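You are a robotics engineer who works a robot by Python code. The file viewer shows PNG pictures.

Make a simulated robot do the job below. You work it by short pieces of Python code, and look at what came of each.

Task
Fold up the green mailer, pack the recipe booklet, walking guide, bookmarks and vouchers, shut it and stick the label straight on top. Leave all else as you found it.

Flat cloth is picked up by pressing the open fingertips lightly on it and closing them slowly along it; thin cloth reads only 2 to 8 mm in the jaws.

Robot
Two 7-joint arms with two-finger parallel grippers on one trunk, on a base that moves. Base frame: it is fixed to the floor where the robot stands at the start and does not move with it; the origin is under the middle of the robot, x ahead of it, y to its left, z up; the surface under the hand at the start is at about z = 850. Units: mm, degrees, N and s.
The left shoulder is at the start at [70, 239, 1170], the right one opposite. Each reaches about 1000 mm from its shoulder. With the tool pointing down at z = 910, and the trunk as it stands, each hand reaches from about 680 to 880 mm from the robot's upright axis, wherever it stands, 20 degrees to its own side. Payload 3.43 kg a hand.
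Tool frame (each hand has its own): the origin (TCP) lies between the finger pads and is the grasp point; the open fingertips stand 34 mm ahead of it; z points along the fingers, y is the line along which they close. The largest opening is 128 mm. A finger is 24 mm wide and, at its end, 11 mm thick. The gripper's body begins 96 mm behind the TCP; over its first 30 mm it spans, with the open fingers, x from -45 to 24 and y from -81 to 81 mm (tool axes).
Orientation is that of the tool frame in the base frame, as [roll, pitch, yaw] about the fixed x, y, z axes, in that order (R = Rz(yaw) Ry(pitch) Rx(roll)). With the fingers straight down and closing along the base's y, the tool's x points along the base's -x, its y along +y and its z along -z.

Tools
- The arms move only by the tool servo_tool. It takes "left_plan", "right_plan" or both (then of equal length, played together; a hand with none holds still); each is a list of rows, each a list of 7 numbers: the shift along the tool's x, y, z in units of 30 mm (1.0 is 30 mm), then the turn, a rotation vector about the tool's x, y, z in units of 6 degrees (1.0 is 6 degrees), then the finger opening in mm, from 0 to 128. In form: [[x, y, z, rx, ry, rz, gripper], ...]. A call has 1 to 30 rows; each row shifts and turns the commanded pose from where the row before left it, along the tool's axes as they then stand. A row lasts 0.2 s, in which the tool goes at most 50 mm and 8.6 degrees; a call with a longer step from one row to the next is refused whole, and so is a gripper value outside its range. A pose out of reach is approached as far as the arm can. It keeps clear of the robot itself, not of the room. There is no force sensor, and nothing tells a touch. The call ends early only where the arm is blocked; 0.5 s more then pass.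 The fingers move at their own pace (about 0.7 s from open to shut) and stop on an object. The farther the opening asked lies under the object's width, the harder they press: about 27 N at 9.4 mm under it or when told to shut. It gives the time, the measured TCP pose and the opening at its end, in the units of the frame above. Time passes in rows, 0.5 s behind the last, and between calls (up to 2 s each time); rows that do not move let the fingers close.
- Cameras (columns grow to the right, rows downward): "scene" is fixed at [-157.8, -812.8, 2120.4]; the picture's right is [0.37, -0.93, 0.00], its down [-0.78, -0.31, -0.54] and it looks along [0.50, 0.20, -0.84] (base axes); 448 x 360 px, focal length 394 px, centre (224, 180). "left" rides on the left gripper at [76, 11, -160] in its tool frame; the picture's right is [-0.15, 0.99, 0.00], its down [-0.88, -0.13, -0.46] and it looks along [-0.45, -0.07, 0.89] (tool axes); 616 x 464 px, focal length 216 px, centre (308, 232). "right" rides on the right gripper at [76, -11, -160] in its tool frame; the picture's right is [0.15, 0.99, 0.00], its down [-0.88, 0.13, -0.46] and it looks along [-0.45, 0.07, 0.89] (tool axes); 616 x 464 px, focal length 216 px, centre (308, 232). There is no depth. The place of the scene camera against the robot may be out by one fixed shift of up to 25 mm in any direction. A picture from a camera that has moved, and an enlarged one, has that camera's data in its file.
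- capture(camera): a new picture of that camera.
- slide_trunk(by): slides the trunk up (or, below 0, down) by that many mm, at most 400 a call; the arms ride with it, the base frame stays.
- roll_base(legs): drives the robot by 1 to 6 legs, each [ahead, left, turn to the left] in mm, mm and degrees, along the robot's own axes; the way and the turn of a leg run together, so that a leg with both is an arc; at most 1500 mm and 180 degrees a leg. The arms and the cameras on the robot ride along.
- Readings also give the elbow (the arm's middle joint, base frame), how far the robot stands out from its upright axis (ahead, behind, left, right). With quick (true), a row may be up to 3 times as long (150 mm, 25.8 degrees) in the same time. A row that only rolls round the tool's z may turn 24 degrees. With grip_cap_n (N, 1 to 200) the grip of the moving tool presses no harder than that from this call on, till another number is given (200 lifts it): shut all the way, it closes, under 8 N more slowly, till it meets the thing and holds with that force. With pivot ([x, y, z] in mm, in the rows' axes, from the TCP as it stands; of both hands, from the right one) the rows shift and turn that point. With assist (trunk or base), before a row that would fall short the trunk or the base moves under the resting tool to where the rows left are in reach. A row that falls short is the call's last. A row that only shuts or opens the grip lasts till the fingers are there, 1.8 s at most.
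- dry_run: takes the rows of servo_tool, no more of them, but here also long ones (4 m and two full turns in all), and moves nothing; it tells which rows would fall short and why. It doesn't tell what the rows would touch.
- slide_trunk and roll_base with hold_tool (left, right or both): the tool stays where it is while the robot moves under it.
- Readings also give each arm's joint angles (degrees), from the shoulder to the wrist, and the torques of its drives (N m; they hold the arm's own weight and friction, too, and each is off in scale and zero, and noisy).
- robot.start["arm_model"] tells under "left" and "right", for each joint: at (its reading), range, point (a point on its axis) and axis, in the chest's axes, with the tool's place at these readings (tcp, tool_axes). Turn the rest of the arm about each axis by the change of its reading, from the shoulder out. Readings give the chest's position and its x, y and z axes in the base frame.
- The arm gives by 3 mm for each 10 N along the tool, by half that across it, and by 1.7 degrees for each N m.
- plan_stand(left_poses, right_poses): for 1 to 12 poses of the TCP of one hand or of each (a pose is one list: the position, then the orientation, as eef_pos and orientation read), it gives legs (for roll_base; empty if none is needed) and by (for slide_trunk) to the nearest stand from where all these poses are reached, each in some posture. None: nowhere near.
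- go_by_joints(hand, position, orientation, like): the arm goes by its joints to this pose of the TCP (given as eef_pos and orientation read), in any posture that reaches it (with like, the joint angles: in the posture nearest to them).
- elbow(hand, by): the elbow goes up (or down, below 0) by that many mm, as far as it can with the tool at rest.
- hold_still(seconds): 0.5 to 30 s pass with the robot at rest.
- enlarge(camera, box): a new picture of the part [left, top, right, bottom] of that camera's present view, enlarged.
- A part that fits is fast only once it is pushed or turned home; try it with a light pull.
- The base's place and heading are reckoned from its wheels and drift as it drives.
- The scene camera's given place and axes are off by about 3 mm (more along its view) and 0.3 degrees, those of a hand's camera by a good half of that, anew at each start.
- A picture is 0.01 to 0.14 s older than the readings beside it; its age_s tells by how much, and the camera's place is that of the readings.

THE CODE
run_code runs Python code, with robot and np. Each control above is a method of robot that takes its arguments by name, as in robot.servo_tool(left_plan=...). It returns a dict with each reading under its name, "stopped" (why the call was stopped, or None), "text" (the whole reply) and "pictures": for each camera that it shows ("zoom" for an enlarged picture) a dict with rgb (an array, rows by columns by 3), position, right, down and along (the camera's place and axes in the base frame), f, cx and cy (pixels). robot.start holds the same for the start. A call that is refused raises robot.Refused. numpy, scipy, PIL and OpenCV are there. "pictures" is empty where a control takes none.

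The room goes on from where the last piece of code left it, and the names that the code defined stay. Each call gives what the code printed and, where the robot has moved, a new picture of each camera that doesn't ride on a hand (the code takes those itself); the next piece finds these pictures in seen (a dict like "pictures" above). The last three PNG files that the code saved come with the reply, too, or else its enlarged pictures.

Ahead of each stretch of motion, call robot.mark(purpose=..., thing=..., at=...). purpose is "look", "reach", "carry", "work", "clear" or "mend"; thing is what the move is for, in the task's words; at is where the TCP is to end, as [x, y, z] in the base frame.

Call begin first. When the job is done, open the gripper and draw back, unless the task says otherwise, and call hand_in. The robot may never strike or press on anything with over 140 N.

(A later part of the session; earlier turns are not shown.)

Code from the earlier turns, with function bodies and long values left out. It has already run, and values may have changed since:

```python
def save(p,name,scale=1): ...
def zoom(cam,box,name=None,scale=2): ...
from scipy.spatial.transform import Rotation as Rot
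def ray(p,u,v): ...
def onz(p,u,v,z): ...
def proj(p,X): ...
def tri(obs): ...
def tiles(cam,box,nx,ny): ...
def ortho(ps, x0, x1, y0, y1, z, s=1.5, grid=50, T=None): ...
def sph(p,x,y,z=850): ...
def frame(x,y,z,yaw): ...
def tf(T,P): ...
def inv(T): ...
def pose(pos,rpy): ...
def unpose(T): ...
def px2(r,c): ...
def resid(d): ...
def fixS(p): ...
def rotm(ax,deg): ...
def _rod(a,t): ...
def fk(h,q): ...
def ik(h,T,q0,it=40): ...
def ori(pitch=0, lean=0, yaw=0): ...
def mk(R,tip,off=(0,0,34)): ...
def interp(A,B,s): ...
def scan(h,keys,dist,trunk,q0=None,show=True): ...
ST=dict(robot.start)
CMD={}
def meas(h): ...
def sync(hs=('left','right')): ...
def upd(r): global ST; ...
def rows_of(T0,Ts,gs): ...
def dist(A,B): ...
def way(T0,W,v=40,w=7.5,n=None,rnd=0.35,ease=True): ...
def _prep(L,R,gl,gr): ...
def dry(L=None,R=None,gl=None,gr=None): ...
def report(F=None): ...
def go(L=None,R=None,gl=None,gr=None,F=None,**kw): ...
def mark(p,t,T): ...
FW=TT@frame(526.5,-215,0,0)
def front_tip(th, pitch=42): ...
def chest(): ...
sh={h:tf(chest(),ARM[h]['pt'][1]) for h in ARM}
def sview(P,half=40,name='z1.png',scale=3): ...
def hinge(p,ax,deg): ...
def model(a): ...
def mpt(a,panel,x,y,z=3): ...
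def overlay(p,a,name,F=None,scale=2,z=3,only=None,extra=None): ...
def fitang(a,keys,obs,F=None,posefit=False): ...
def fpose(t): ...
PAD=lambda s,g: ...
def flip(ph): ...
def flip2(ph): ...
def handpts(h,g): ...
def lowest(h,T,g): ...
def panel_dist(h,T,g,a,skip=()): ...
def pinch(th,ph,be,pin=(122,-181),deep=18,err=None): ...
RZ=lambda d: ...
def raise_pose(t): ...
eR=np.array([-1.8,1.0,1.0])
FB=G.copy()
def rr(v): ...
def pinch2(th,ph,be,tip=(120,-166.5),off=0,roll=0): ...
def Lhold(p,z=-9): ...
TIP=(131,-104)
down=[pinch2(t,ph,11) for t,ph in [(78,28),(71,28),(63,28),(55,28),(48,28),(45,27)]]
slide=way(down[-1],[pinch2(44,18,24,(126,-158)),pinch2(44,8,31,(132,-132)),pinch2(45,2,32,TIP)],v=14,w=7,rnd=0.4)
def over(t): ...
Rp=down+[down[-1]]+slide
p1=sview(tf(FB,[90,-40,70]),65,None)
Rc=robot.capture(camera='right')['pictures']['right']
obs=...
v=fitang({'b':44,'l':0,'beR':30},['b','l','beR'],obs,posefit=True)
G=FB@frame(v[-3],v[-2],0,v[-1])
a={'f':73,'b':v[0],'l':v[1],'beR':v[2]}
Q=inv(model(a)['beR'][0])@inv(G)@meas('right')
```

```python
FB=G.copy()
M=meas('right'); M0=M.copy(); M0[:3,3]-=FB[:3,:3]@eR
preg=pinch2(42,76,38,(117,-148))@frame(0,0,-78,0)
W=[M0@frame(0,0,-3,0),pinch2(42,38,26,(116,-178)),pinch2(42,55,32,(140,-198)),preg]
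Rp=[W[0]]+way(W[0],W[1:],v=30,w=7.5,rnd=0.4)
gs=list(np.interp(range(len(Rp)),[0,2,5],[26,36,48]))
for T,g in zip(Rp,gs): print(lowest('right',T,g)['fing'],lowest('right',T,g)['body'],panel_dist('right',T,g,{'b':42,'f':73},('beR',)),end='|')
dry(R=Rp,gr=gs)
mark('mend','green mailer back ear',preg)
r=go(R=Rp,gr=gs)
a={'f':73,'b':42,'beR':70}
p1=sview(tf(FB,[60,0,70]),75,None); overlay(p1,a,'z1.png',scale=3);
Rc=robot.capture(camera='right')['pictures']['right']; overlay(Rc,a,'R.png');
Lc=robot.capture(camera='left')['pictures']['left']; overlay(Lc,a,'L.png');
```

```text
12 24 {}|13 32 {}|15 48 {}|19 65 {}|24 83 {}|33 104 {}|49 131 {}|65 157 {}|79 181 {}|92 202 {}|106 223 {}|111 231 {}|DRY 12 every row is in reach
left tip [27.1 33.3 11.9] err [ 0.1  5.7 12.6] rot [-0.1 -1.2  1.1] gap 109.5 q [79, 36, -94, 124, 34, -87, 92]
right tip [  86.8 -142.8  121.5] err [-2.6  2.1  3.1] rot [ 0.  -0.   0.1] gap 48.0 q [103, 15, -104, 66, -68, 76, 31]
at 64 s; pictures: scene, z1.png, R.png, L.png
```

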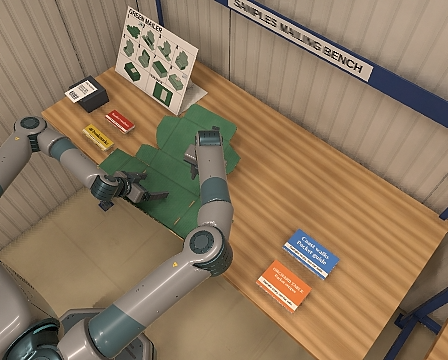

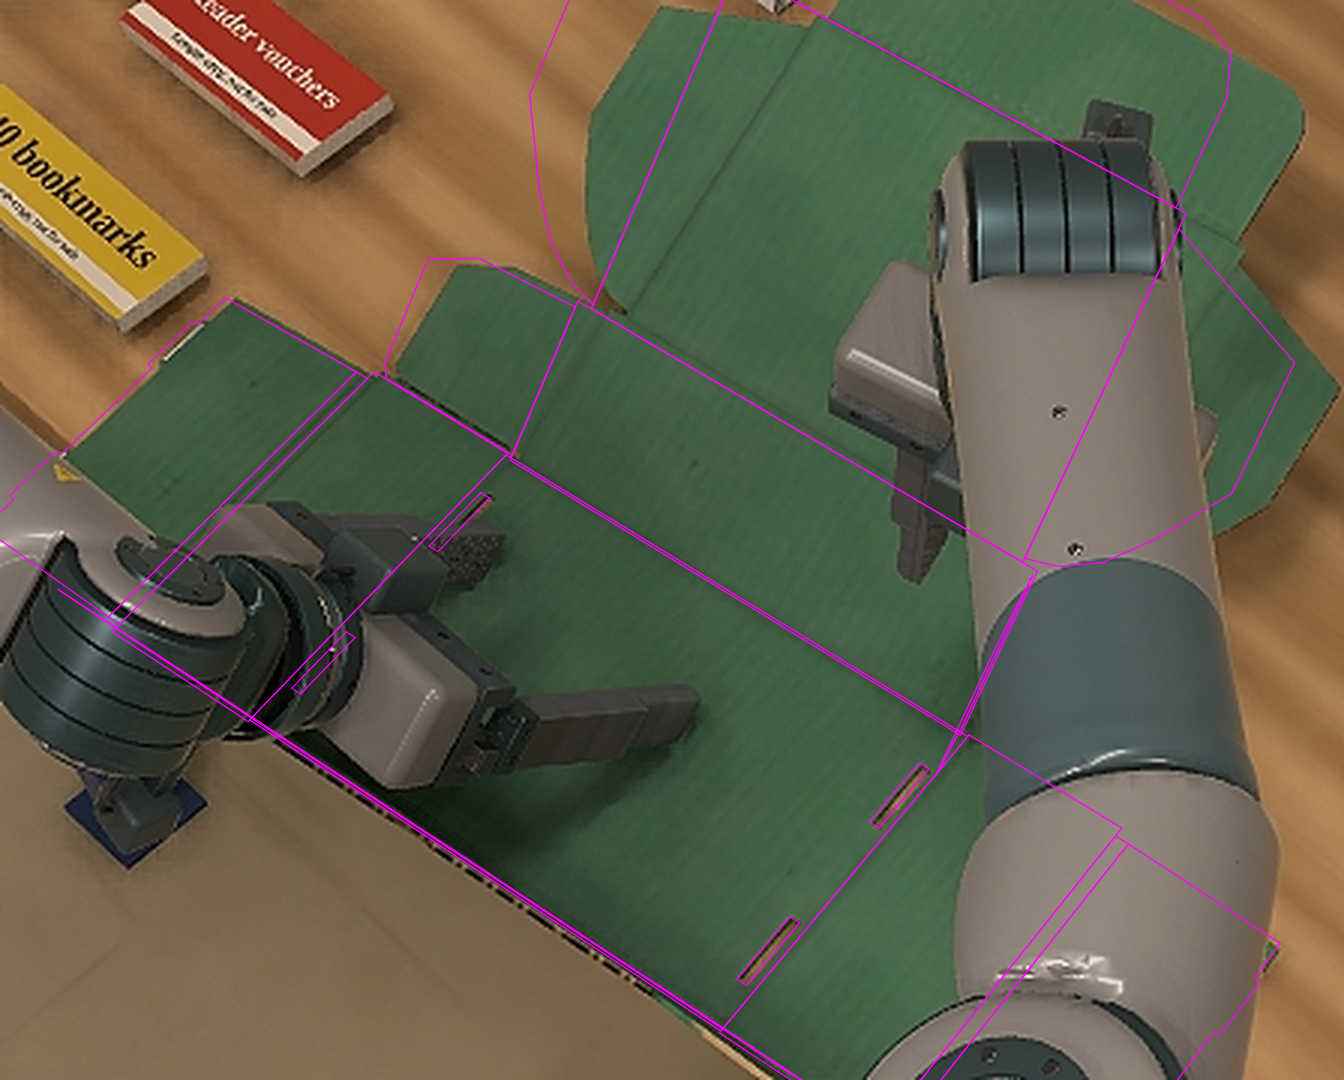

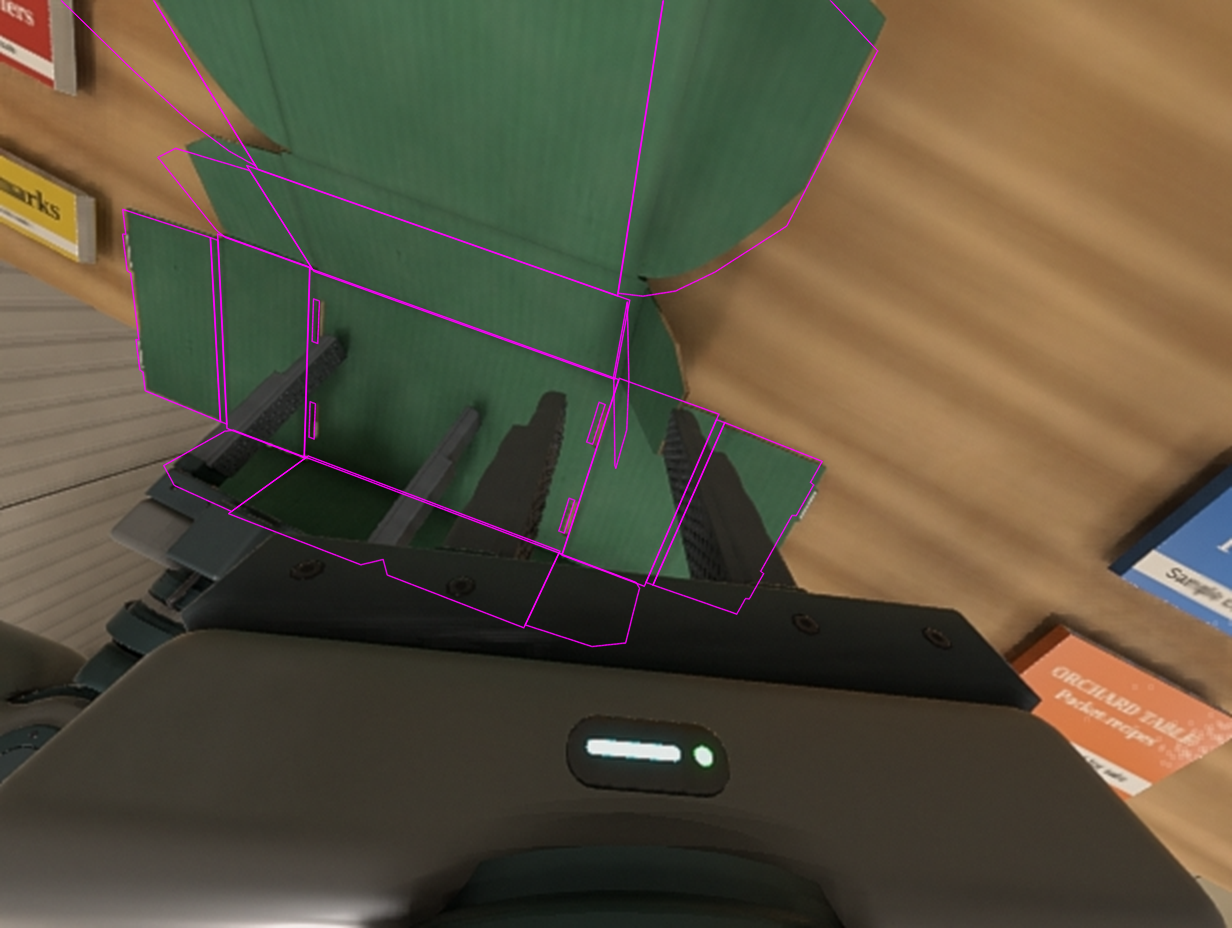

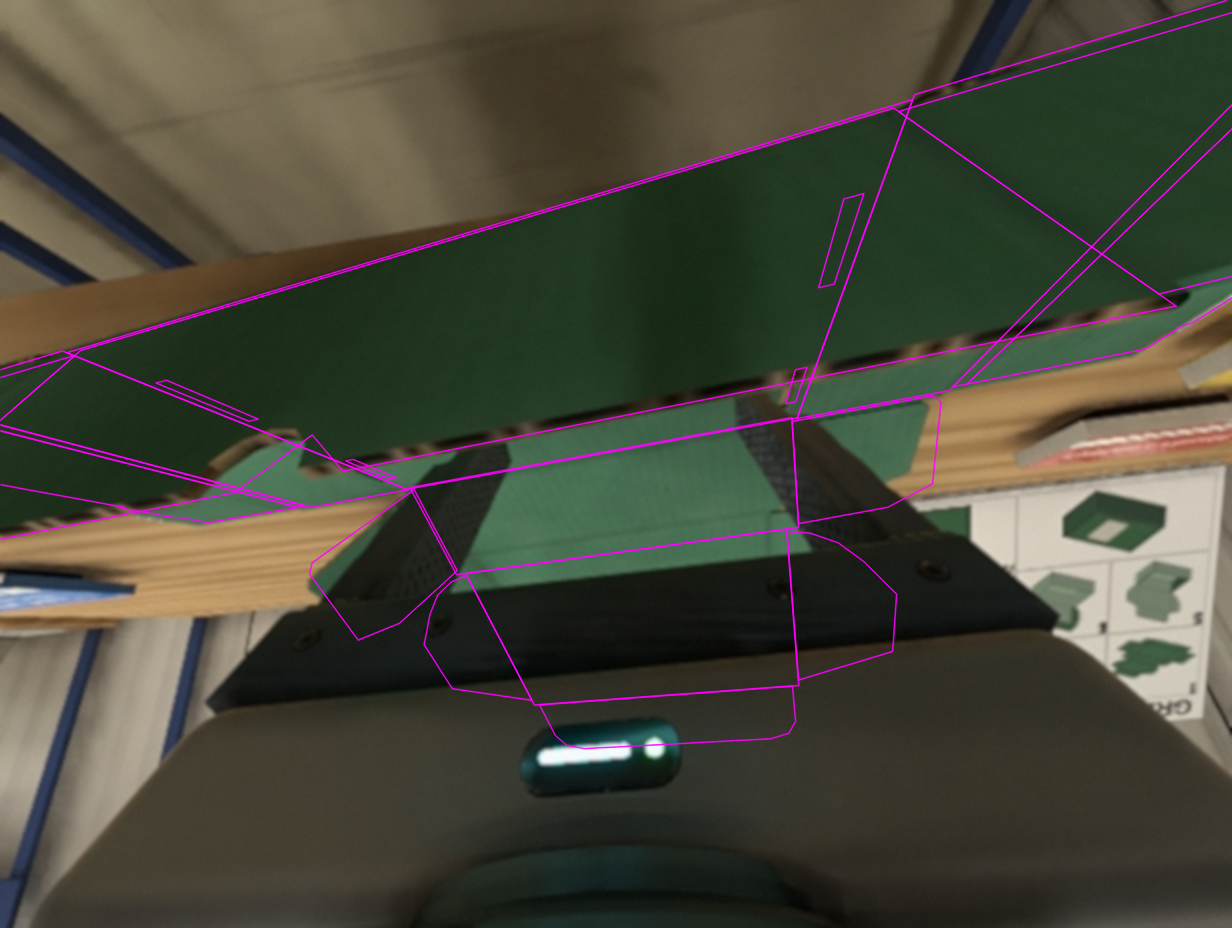

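```python
obs=[(p1,3,491,496,'base',60.5,119.5,3),(p1,3,925,766,'base',60.5,-119.5,3),(p1,3,876,826,'base',26.5,-119.5,3),(p1,3,797,919,'base',-26.5,-119.5,3),(p1,3,742,984,'base',-60.5,-119.5,3),(p1,3,237,298,'iL',76,287,3),
(p1,3,458,265,'beL',141.5,200,3),(p1,3,660,7,'dL',288,184.5,3),(p1,3,592,108,'dL',229,184.5,3),(p1,3,1338,388,'dR',288,-184.5,3),(p1,3,1270,507,'dR',229,-184.5,3),
(Rc,2,885,18,'dR',288,-184.5,3),(Rc,2,805,190,'dR',229,-184.5,3),(Rc,2,647,283,'b',160,-123,3),(Rc,2,680,347,'beR',154,-176,1.5),(Rc,2,688,393,'beR',141.5,-200,1.5),(Rc,2,661,452,'beR',87,-198,3),(Rc,2,823,461,'iR',76,-287,3),(Rc,2,186,146,'beL',141.5,200,3)]
v=fitang({'b':30,'l':0,'beR':45},['b','l','beR'],obs,posefit=True)
FB=FB@frame(v[-3],v[-2],0,v[-1]); a={'f':73,'b':v[0],'l':v[1],'beR':v[2]}
overlay(Rc,a,'R.png'); print(ST['left_joint torques'],ST['right_joint torques'])
```

```text
fit {'b': 27.1, 'l': -3.6, 'beR': 52.0, 'x': 0.8, 'y': -2.0, 'yaw': -0.6} res mm [ 0.8 -0.5  1.5  1.5  0.9  1.   0.1  1.5  0.8  0.3 -0.5 -1.1 -0.8 -0.9
 -0.4 -2.  -1.8  2.2  3.1  0.   0.2  0.6 -0.6  0.3 -1.4 -0.3 -1.3 -0.
 -0.4 -1.2  1.5 -1.  -1.3  0.1  1.1  3.  -2.5 -1.1]
[5.94, -1.55, 1.78, 1.6, 2.33, 1.6, -0.67] [21.53, -0.65, 12.29, -1.07, 0.1, -0.31, -0.07]
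at 64 s; pictures: R.png
```

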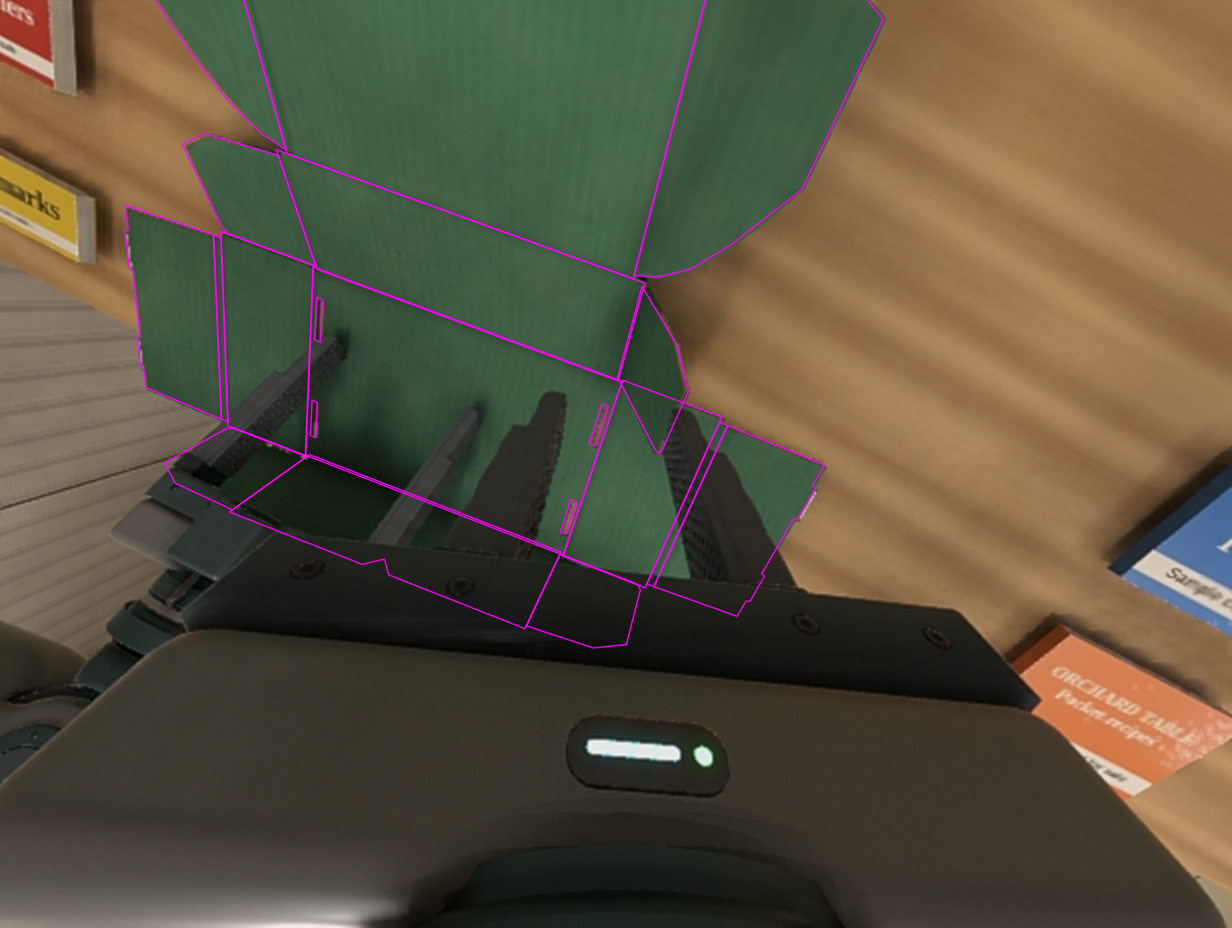

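```python
eR=np.array([-2.0,1.5,1.5]); TIP=(120,-149); BET=33
g0=pinch2(27,52,BET,TIP)
TH=[27,45,60,75,90,100,120,130,142]; PH=[52,50,38,20,3,0,-3,-10,-18]
sw=lambda t:pinch2(t,np.interp(t,TH,PH),BET,TIP)
for t in TH: T=sw(t); print(t,lowest('right',T,3),int(np.linalg.norm(tf(T,[0,0,-236])-sh['right'])),panel_dist('right',T,3,{'f':73,'b':t,'beR':np.interp(t,TH,PH),'l':-3},('beR',)))
print(lowest('right',g0,36))
app=way(CMD['right'],[g0@frame(0,0,-68,0),g0],v=25,rnd=0.3)
r=dry(R=app+[sw(t) for t in np.arange(33,143,6)])
```

```text
27 {'fing': 30, 'body': 106, 'cam': 186, 'wrist': 191} 759 {}
45 {'fing': 33, 'body': 111, 'cam': 212, 'wrist': 198} 679 {}
60 {'fing': 30, 'body': 95, 'cam': 207, 'wrist': 165} 648 {}
75 {'fing': 27, 'body': 77, 'cam': 195, 'wrist': 129} 665 {}
90 {'fing': 28, 'body': 73, 'cam': 191, 'wrist': 111} 692 {}
100 {'fing': 26, 'body': 66, 'cam': 182, 'wrist': 110} 675 {}
120 {'fing': 20, 'body': 46, 'cam': 153, 'wrist': 94} 631 {}
130 {'fing': 18, 'body': 40, 'cam': 142, 'wrist': 97} 626 {}
142 {'fing': 17, 'body': 38, 'cam': 129, 'wrist': 104} 611 {}
{'fing': 21, 'body': 106, 'cam': 186, 'wrist': 191}
DRY 26 every row is in reach
at 64 s; pictures: scene
```

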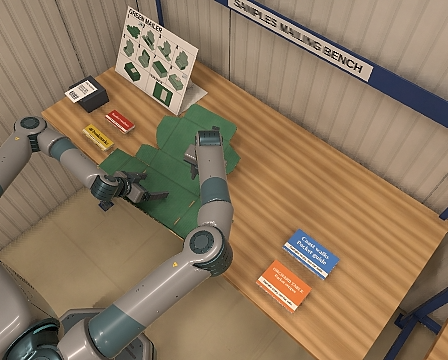

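```python
Lrel=CMD['left'].copy(); Lrel[:3,3]+=FB[:3,:3]@[0,4,1]
mark('reach','green mailer back ear',g0)
r=go(R=app+[g0,g0],gr=[40]*(len(app)-2)+[32,24,0,0],L=way(CMD['left'],[Lrel],n=3))
Rp=[sw(t) for t in [30,36,42,48,53,58,63,68,73,78,83,88,94,100,104]]
print(max(dist(a,b)[1] for a,b in zip(Rp[:-1],Rp[1:])))
mark('work','green mailer back wall',sw(142))
r=go(R=Rp)
a={'f':73,'b':104,'beR':0}
p1=sview(tf(FB,[30,0,110]),75,None); overlay(p1,a,'z1.png',scale=3);
Rc=robot.capture(camera='right')['pictures']['right']; overlay(Rc,a,'R.png');
```

```text
left tip [25.9 35.5 12. ] err [-0.1  1.9 11.6] rot [-0.3 -1.4  0.9] gap 109.5 q [79, 36, -94, 124, 34, -87, 92]
right tip [ 106.7 -142.6   38.6] err [-1.9 -2.2  3.1] rot [ 0.2  0.2 -0.3] gap 2.3 q [87, 8, -94, 32, -55, 88, -5]
7.808786500989971
left tip [25.8 35.6 12. ] err [-0.2  1.9 11.6] rot [-0.3 -1.4  0.9] gap 109.6 q [79, 36, -94, 124, 34, -87, 92]
right tip [  73.3 -152.    39.4] err [-1.7 -1.7  2.1] rot [ 0.8  0.3 -0. ] gap 2.4 q [68, 33, -69, 72, -59, 61, -84]
at 70 s; pictures: scene, z1.png, R.png
```

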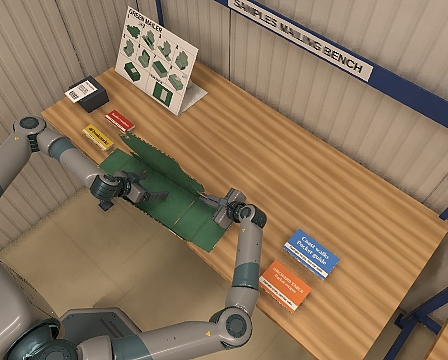

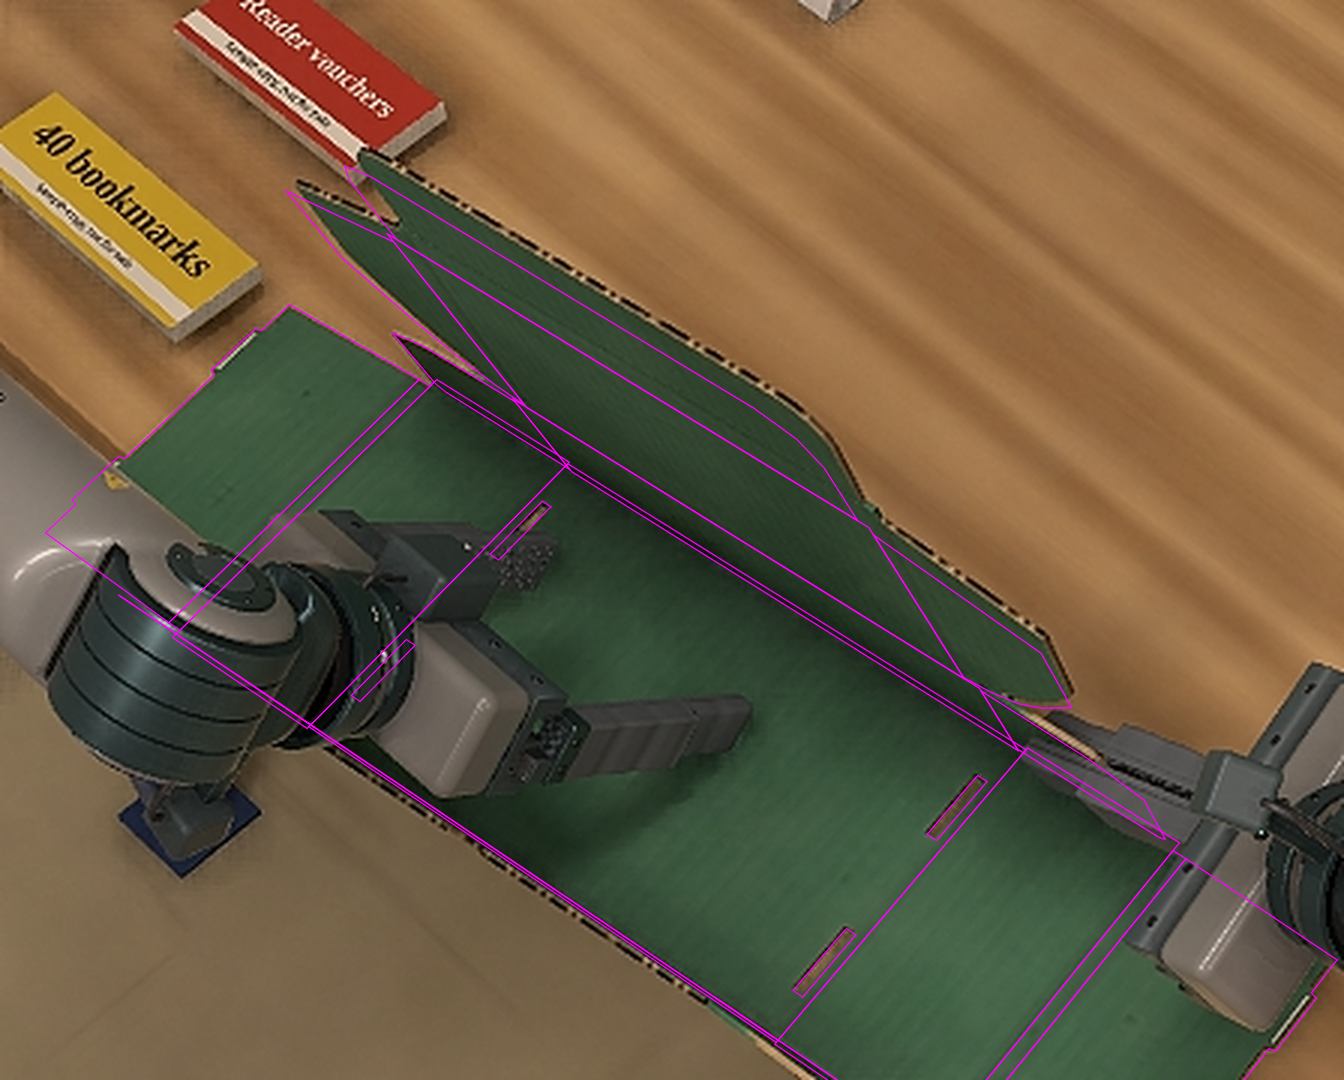

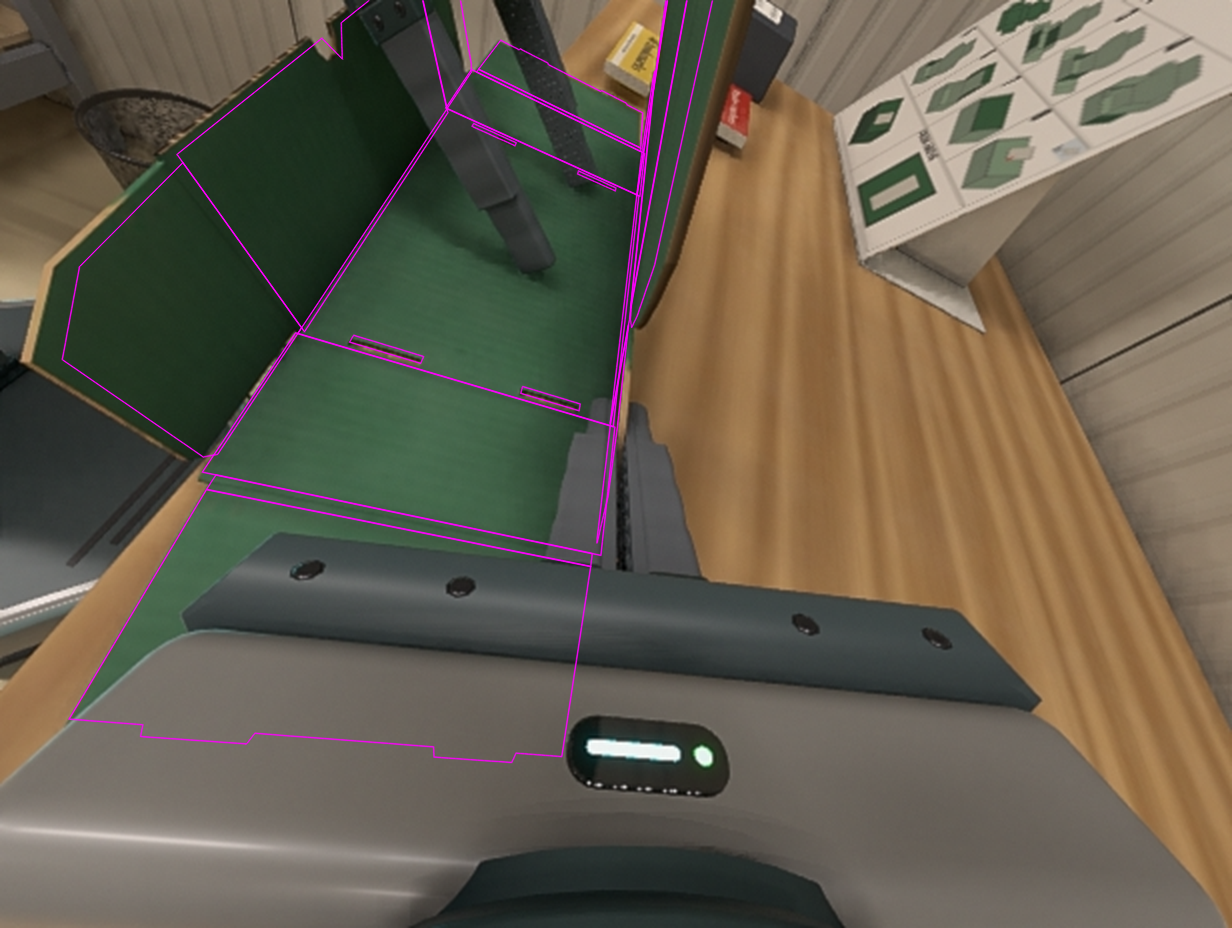

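```python
Rp=[sw(t) for t in [108,114,120,126,131,135,138,139,139]]
mark('work','green mailer back wall',Rp[-1])
r=go(R=Rp)
a={'f':73,'b':136,'beR':-15,'l':-15}
p1=sview(tf(FB,[0,0,110]),75,None); overlay(p1,a,'z1.png',scale=3);
Rc=robot.capture(camera='right')['pictures']['right']; overlay(Rc,a,'R.png'); print(ST['right_joint torques'])
```

```text
left tip [25.7 35.6 12. ] err [-0.5  2.  11.4] rot [-0.2 -1.9  0.7] gap 109.6 q [78, 36, -94, 124, 33, -87, 92]
right tip [  59.  -150.3   31.8] err [-0.7 -1.   1.3] rot [0.8 1.  0.1] gap 2.2 q [63, 37, -66, 84, -69, 51, -110]
[17.6, 1.69, 11.29, 5.71, -0.36, -0.28, -0.64]
at 72 s; pictures: scene, z1.png, R.png
```

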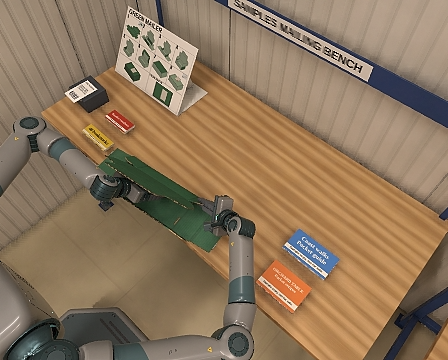

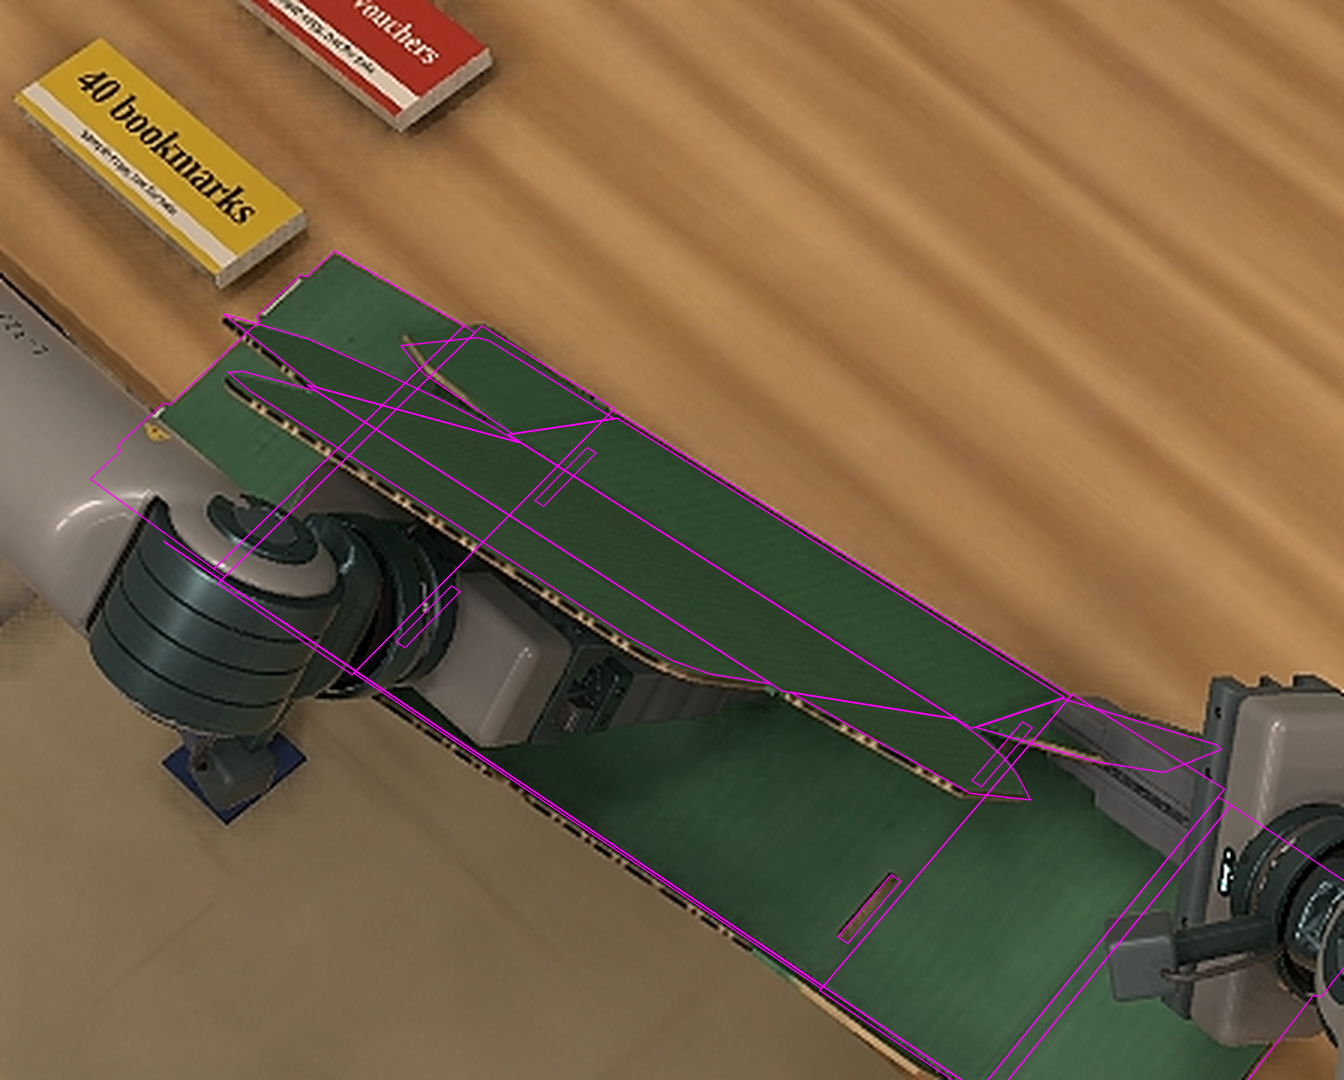

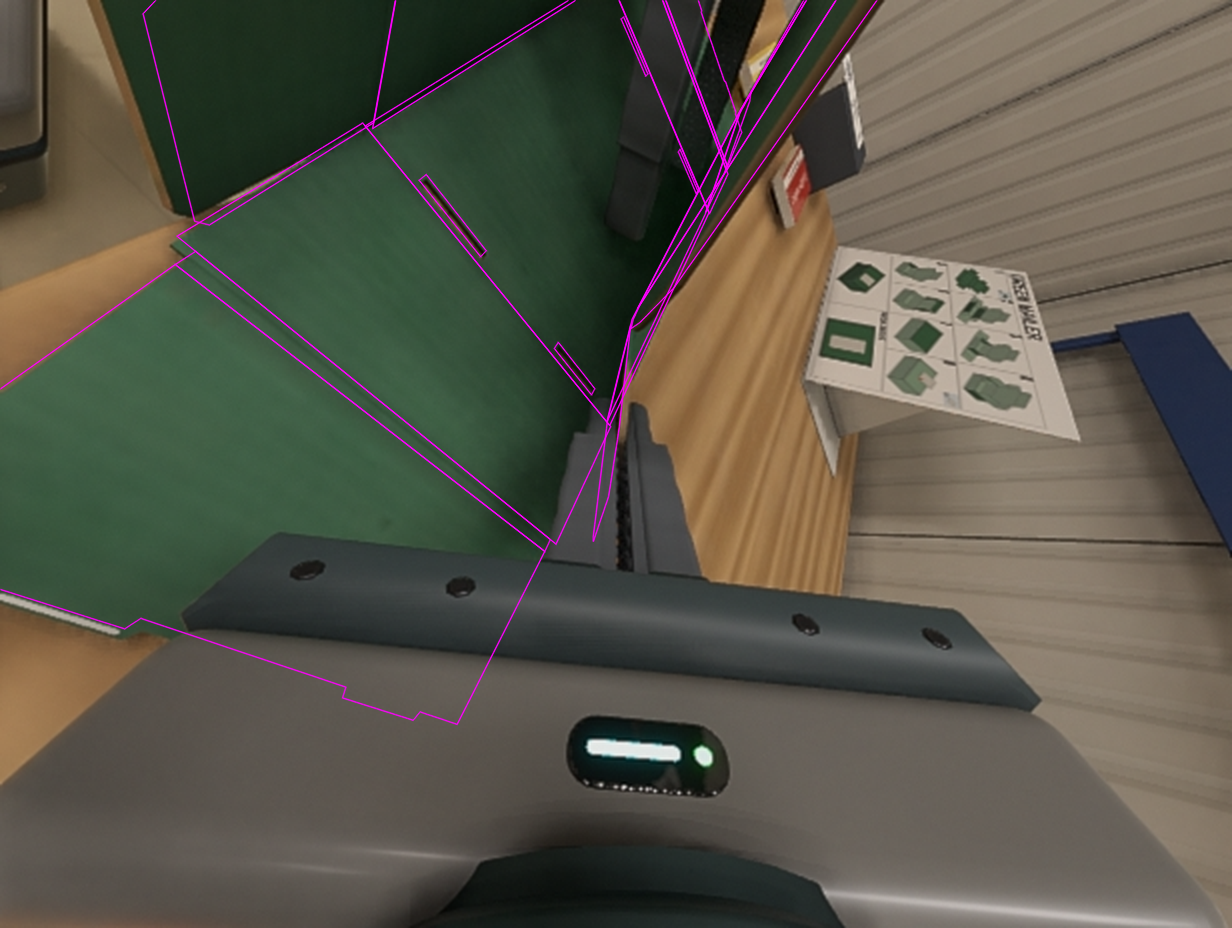

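```python
def earpush(h,key,th,ph,hh,rr,R,corner,err,wall='b'):
    s=1 if key[-1]=='L' else -1; sx=1 if wall=='b' else -1
    E=model({wall:th,key:ph})[key][0]
    return FB@mk(R,tf(E,[sx*(82+hh),s*(123+rr),0])-err,corner)
ret=[sw(t) for t in (134,127,120,112,104,96)]+[pinch2(t,p,BET,TIP) for t,p in ((89,3),(83,8),(78,14),(73,20),(69,27),(66,34),(65,42),(65,50),(65,58),(65,66))]
gp=38; CO=(12,gp/2,34)
R1=(inv(FB)@ret[-1])[:3,:3]; R2=ori(30,-22)@RZ(180)[:3,:3]
def rmix(s): return R1@Rot.from_rotvec(Rot.from_matrix(R1.T@R2).as_rotvec()*s).as_matrix()
print(np.degrees(Rot.from_matrix(R1.T@R2).magnitude()))
P=[(65,62,56,38,0.05),(65,66,52,52,0.2),(65,80,48,57,0.4),(64,97,45,58,0.6),(62,114,42,58,0.8),(59,131,40,58,0.95),(56,147,40,58,1),(53,161,40,58,1),(50,171,40,58,1),(49,174,40,58,1)]
push=[earpush('right','beR',t,p,hh,rr,rmix(s),CO,eR) for t,p,hh,rr,s in P]
def hand_gap(TL,gl,TR,gr):
    A=np.vstack([tf(TL,v) for v in handpts('left',gl).values()]);B=np.vstack([tf(TR,v) for v in handpts('right',gr).values()])
    return round(float(np.linalg.norm(A[:,None]-B[None],axis=2).min()))
prev=ret[-1]
for T,p in zip(push,P):
    print(p[:2],np.round(dist(prev,T)),lowest('right',T,gp)['fing'],panel_dist('right',T,gp,{'f':73,'b':p[0],'beR':p[1],'l':-8,'feR':-4}),hand_gap(meas('left'),110,T,gp)); prev=T
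print(max(dist(a,b)[1] for a,b in zip(ret[:-1],ret[1:])))
r=dry(R=ret+push)
```

```text
24.397317450107973
(65, 62) [25.  1.] 50 {'fing-beR': 1} 85
(65, 66) [14.  4.] 52 {'fing-beR': 2} 81
(65, 80) [15.  5.] 52 {'fing-beR': 3} 67
(64, 97) [18.  5.] 51 {'fing-beR': 3} 52
(62, 114) [19.  5.] 48 {'fing-beR': 2} 44
(59, 131) [19.  4.] 43 {'fing-beR': 1} 44
(56, 147) [18.  1.] 37 {'fing-beR': 0} 47
(53, 161) [16.  0.] 30 {'fing-beR': 0} 45
(50, 171) [12.  0.] 23 {'fing-b': 6, 'fing-beR': 1} 48
(49, 174) [4. 0.] 21 {'fing-b': 3, 'fing-beR': 1} 49
8.54284051025384
DRY 26 every row is in reach
at 72 s; pictures: scene
```

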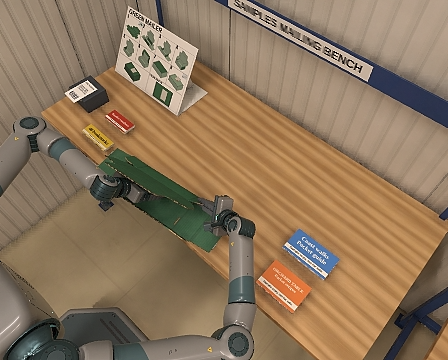

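```python
Rp=ret+[ret[-1]]+push+[push[-1]]
mark('work','green mailer back ear',push[-1])
r=go(R=Rp,gr=[0]*len(ret)+[14,gp])
a={'f':73,'b':50,'beR':172,'l':-8}
p1=sview(tf(FB,[40,0,60]),70,None); overlay(p1,a,'z1.png',scale=3);
Rc=robot.capture(camera='right')['pictures']['right']; overlay(Rc,a,'R.png');
```

```text
left tip [25.7 35.7 12. ] err [-0.2  2.  11.6] rot [-0.2 -1.3  0.8] gap 109.6 q [78, 36, -94, 124, 34, -86, 92]
right tip [ 92.3 -47.6  36.8] err [-1.9 -0.6  0.1] rot [ 0.3  0.1 -0.1] gap 38.5 q [91, 20, -101, 95, -116, 50, 85]
at 79 s; pictures: scene, z1.png, R.png
```

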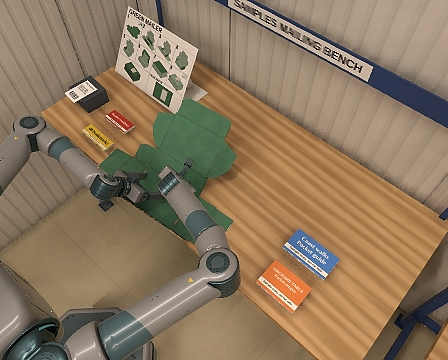

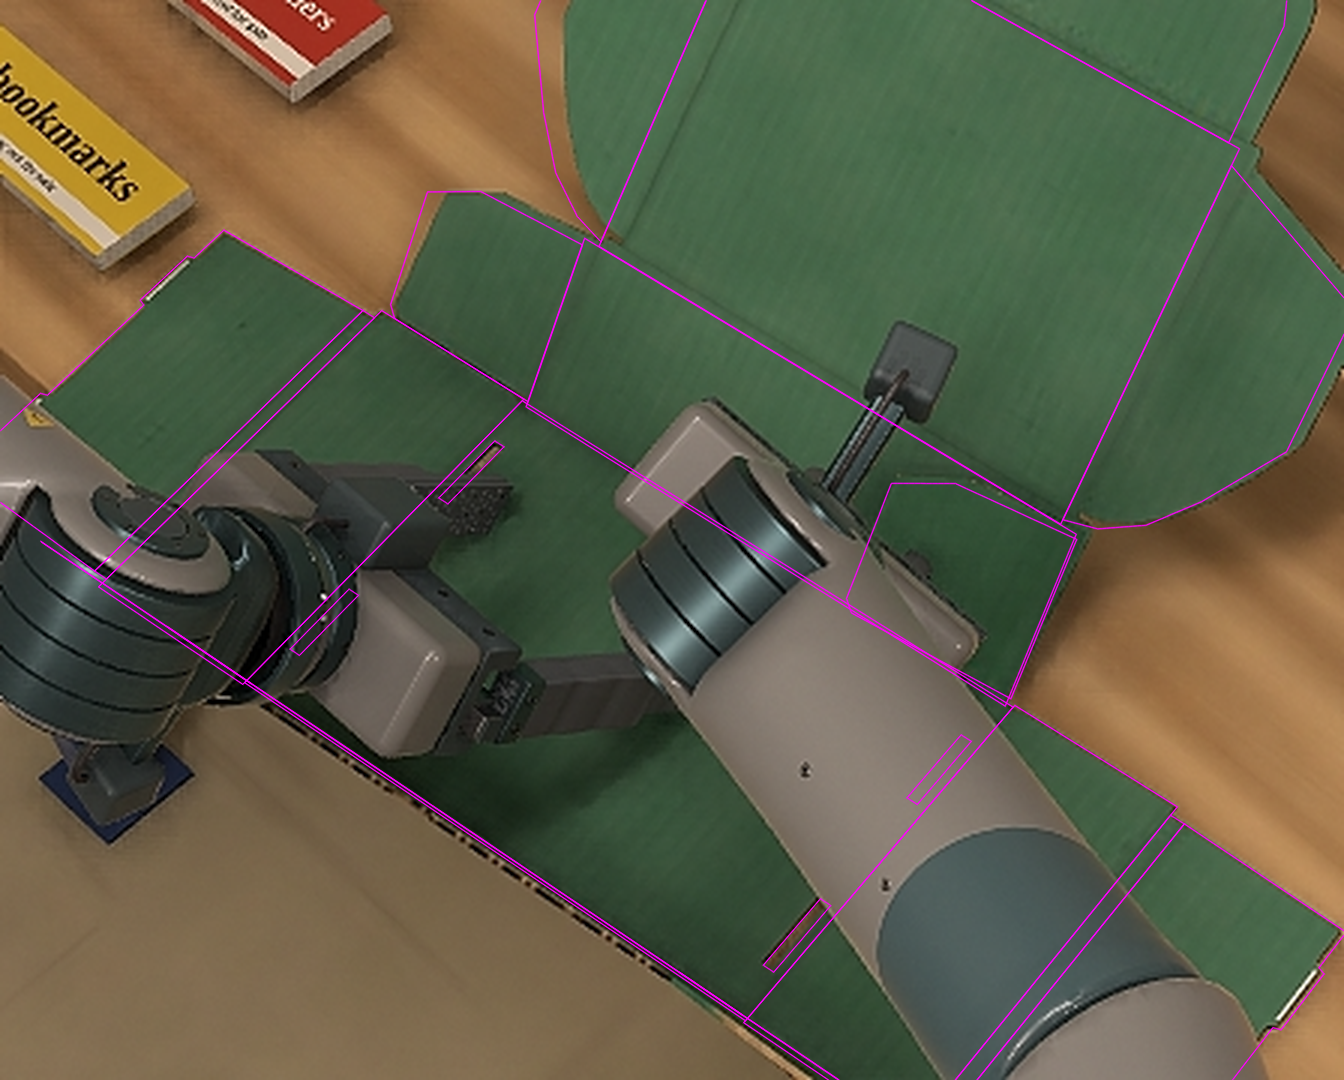

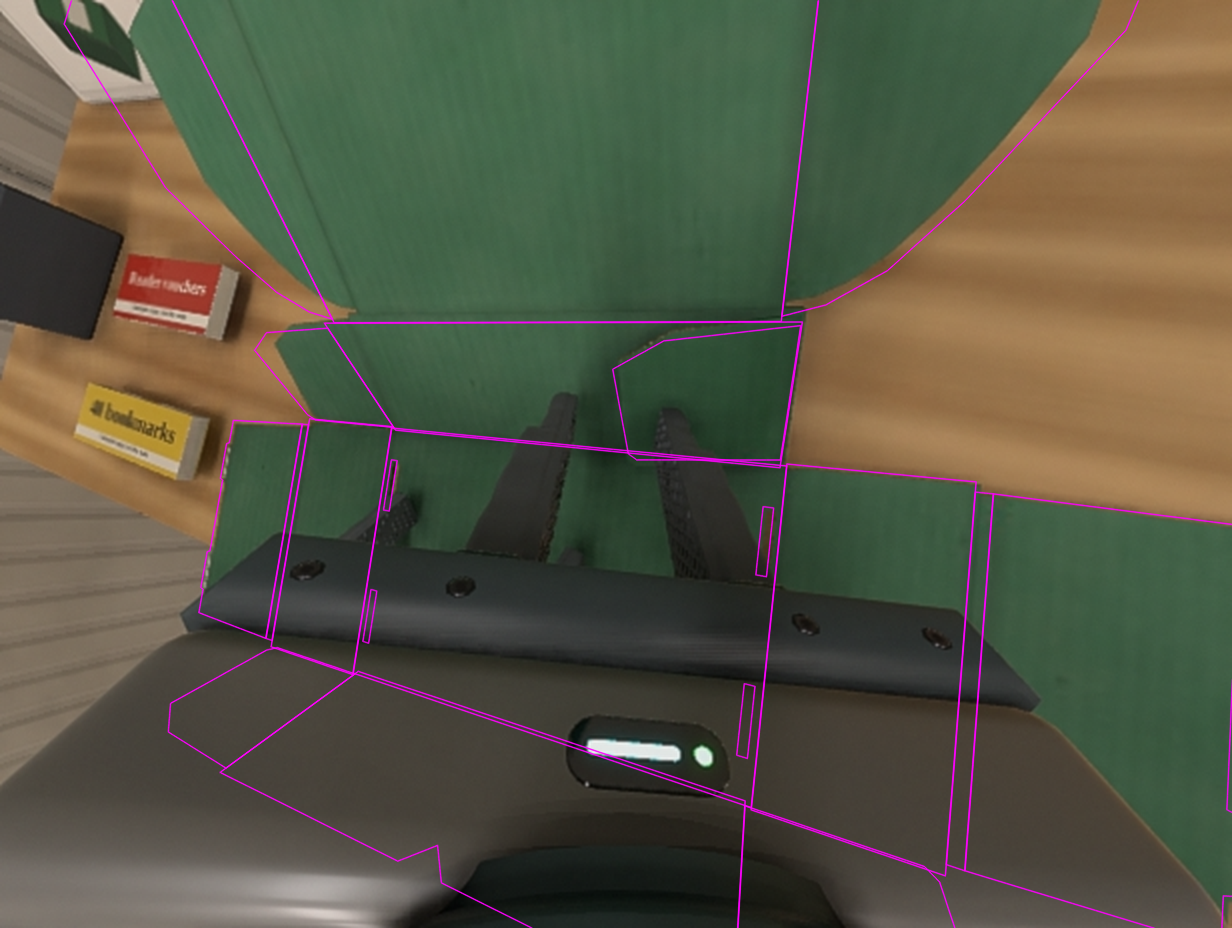

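```python
sb=FB@mk(ori(15,-15)@RZ(180)[:3,:3],[-45,-185,115])
W=[push[6],push[4],earpush('right','beR',65,85,60,62,R2,CO,eR),sb]
Rp=way(CMD['right'],W,v=32,rnd=0.5)
mark('clear','green mailer back ear',sb)
r=go(R=Rp)
a={'f':73,'b':60,'beR':80,'l':-6}
p1=sview(tf(FB,[40,0,60]),70,None); overlay(p1,a,'z1.png',scale=3);
Rc=robot.capture(camera='right')['pictures']['right']; overlay(Rc,a,'R.png');
```

```text
left tip [25.7 35.8 11.9] err [-0.1  2.1 11.6] rot [-0.2 -1.2  0.8] gap 109.6 q [78, 36, -94, 124, 34, -86, 92]
right tip [ -46.  -184.2  116. ] err [-1.1  0.6  1. ] rot [ 0.4 -0.  -0. ] gap 38.5 q [104, 39, -100, 113, -89, 65, 70]
at 81 s; pictures: scene, z1.png, R.png
```

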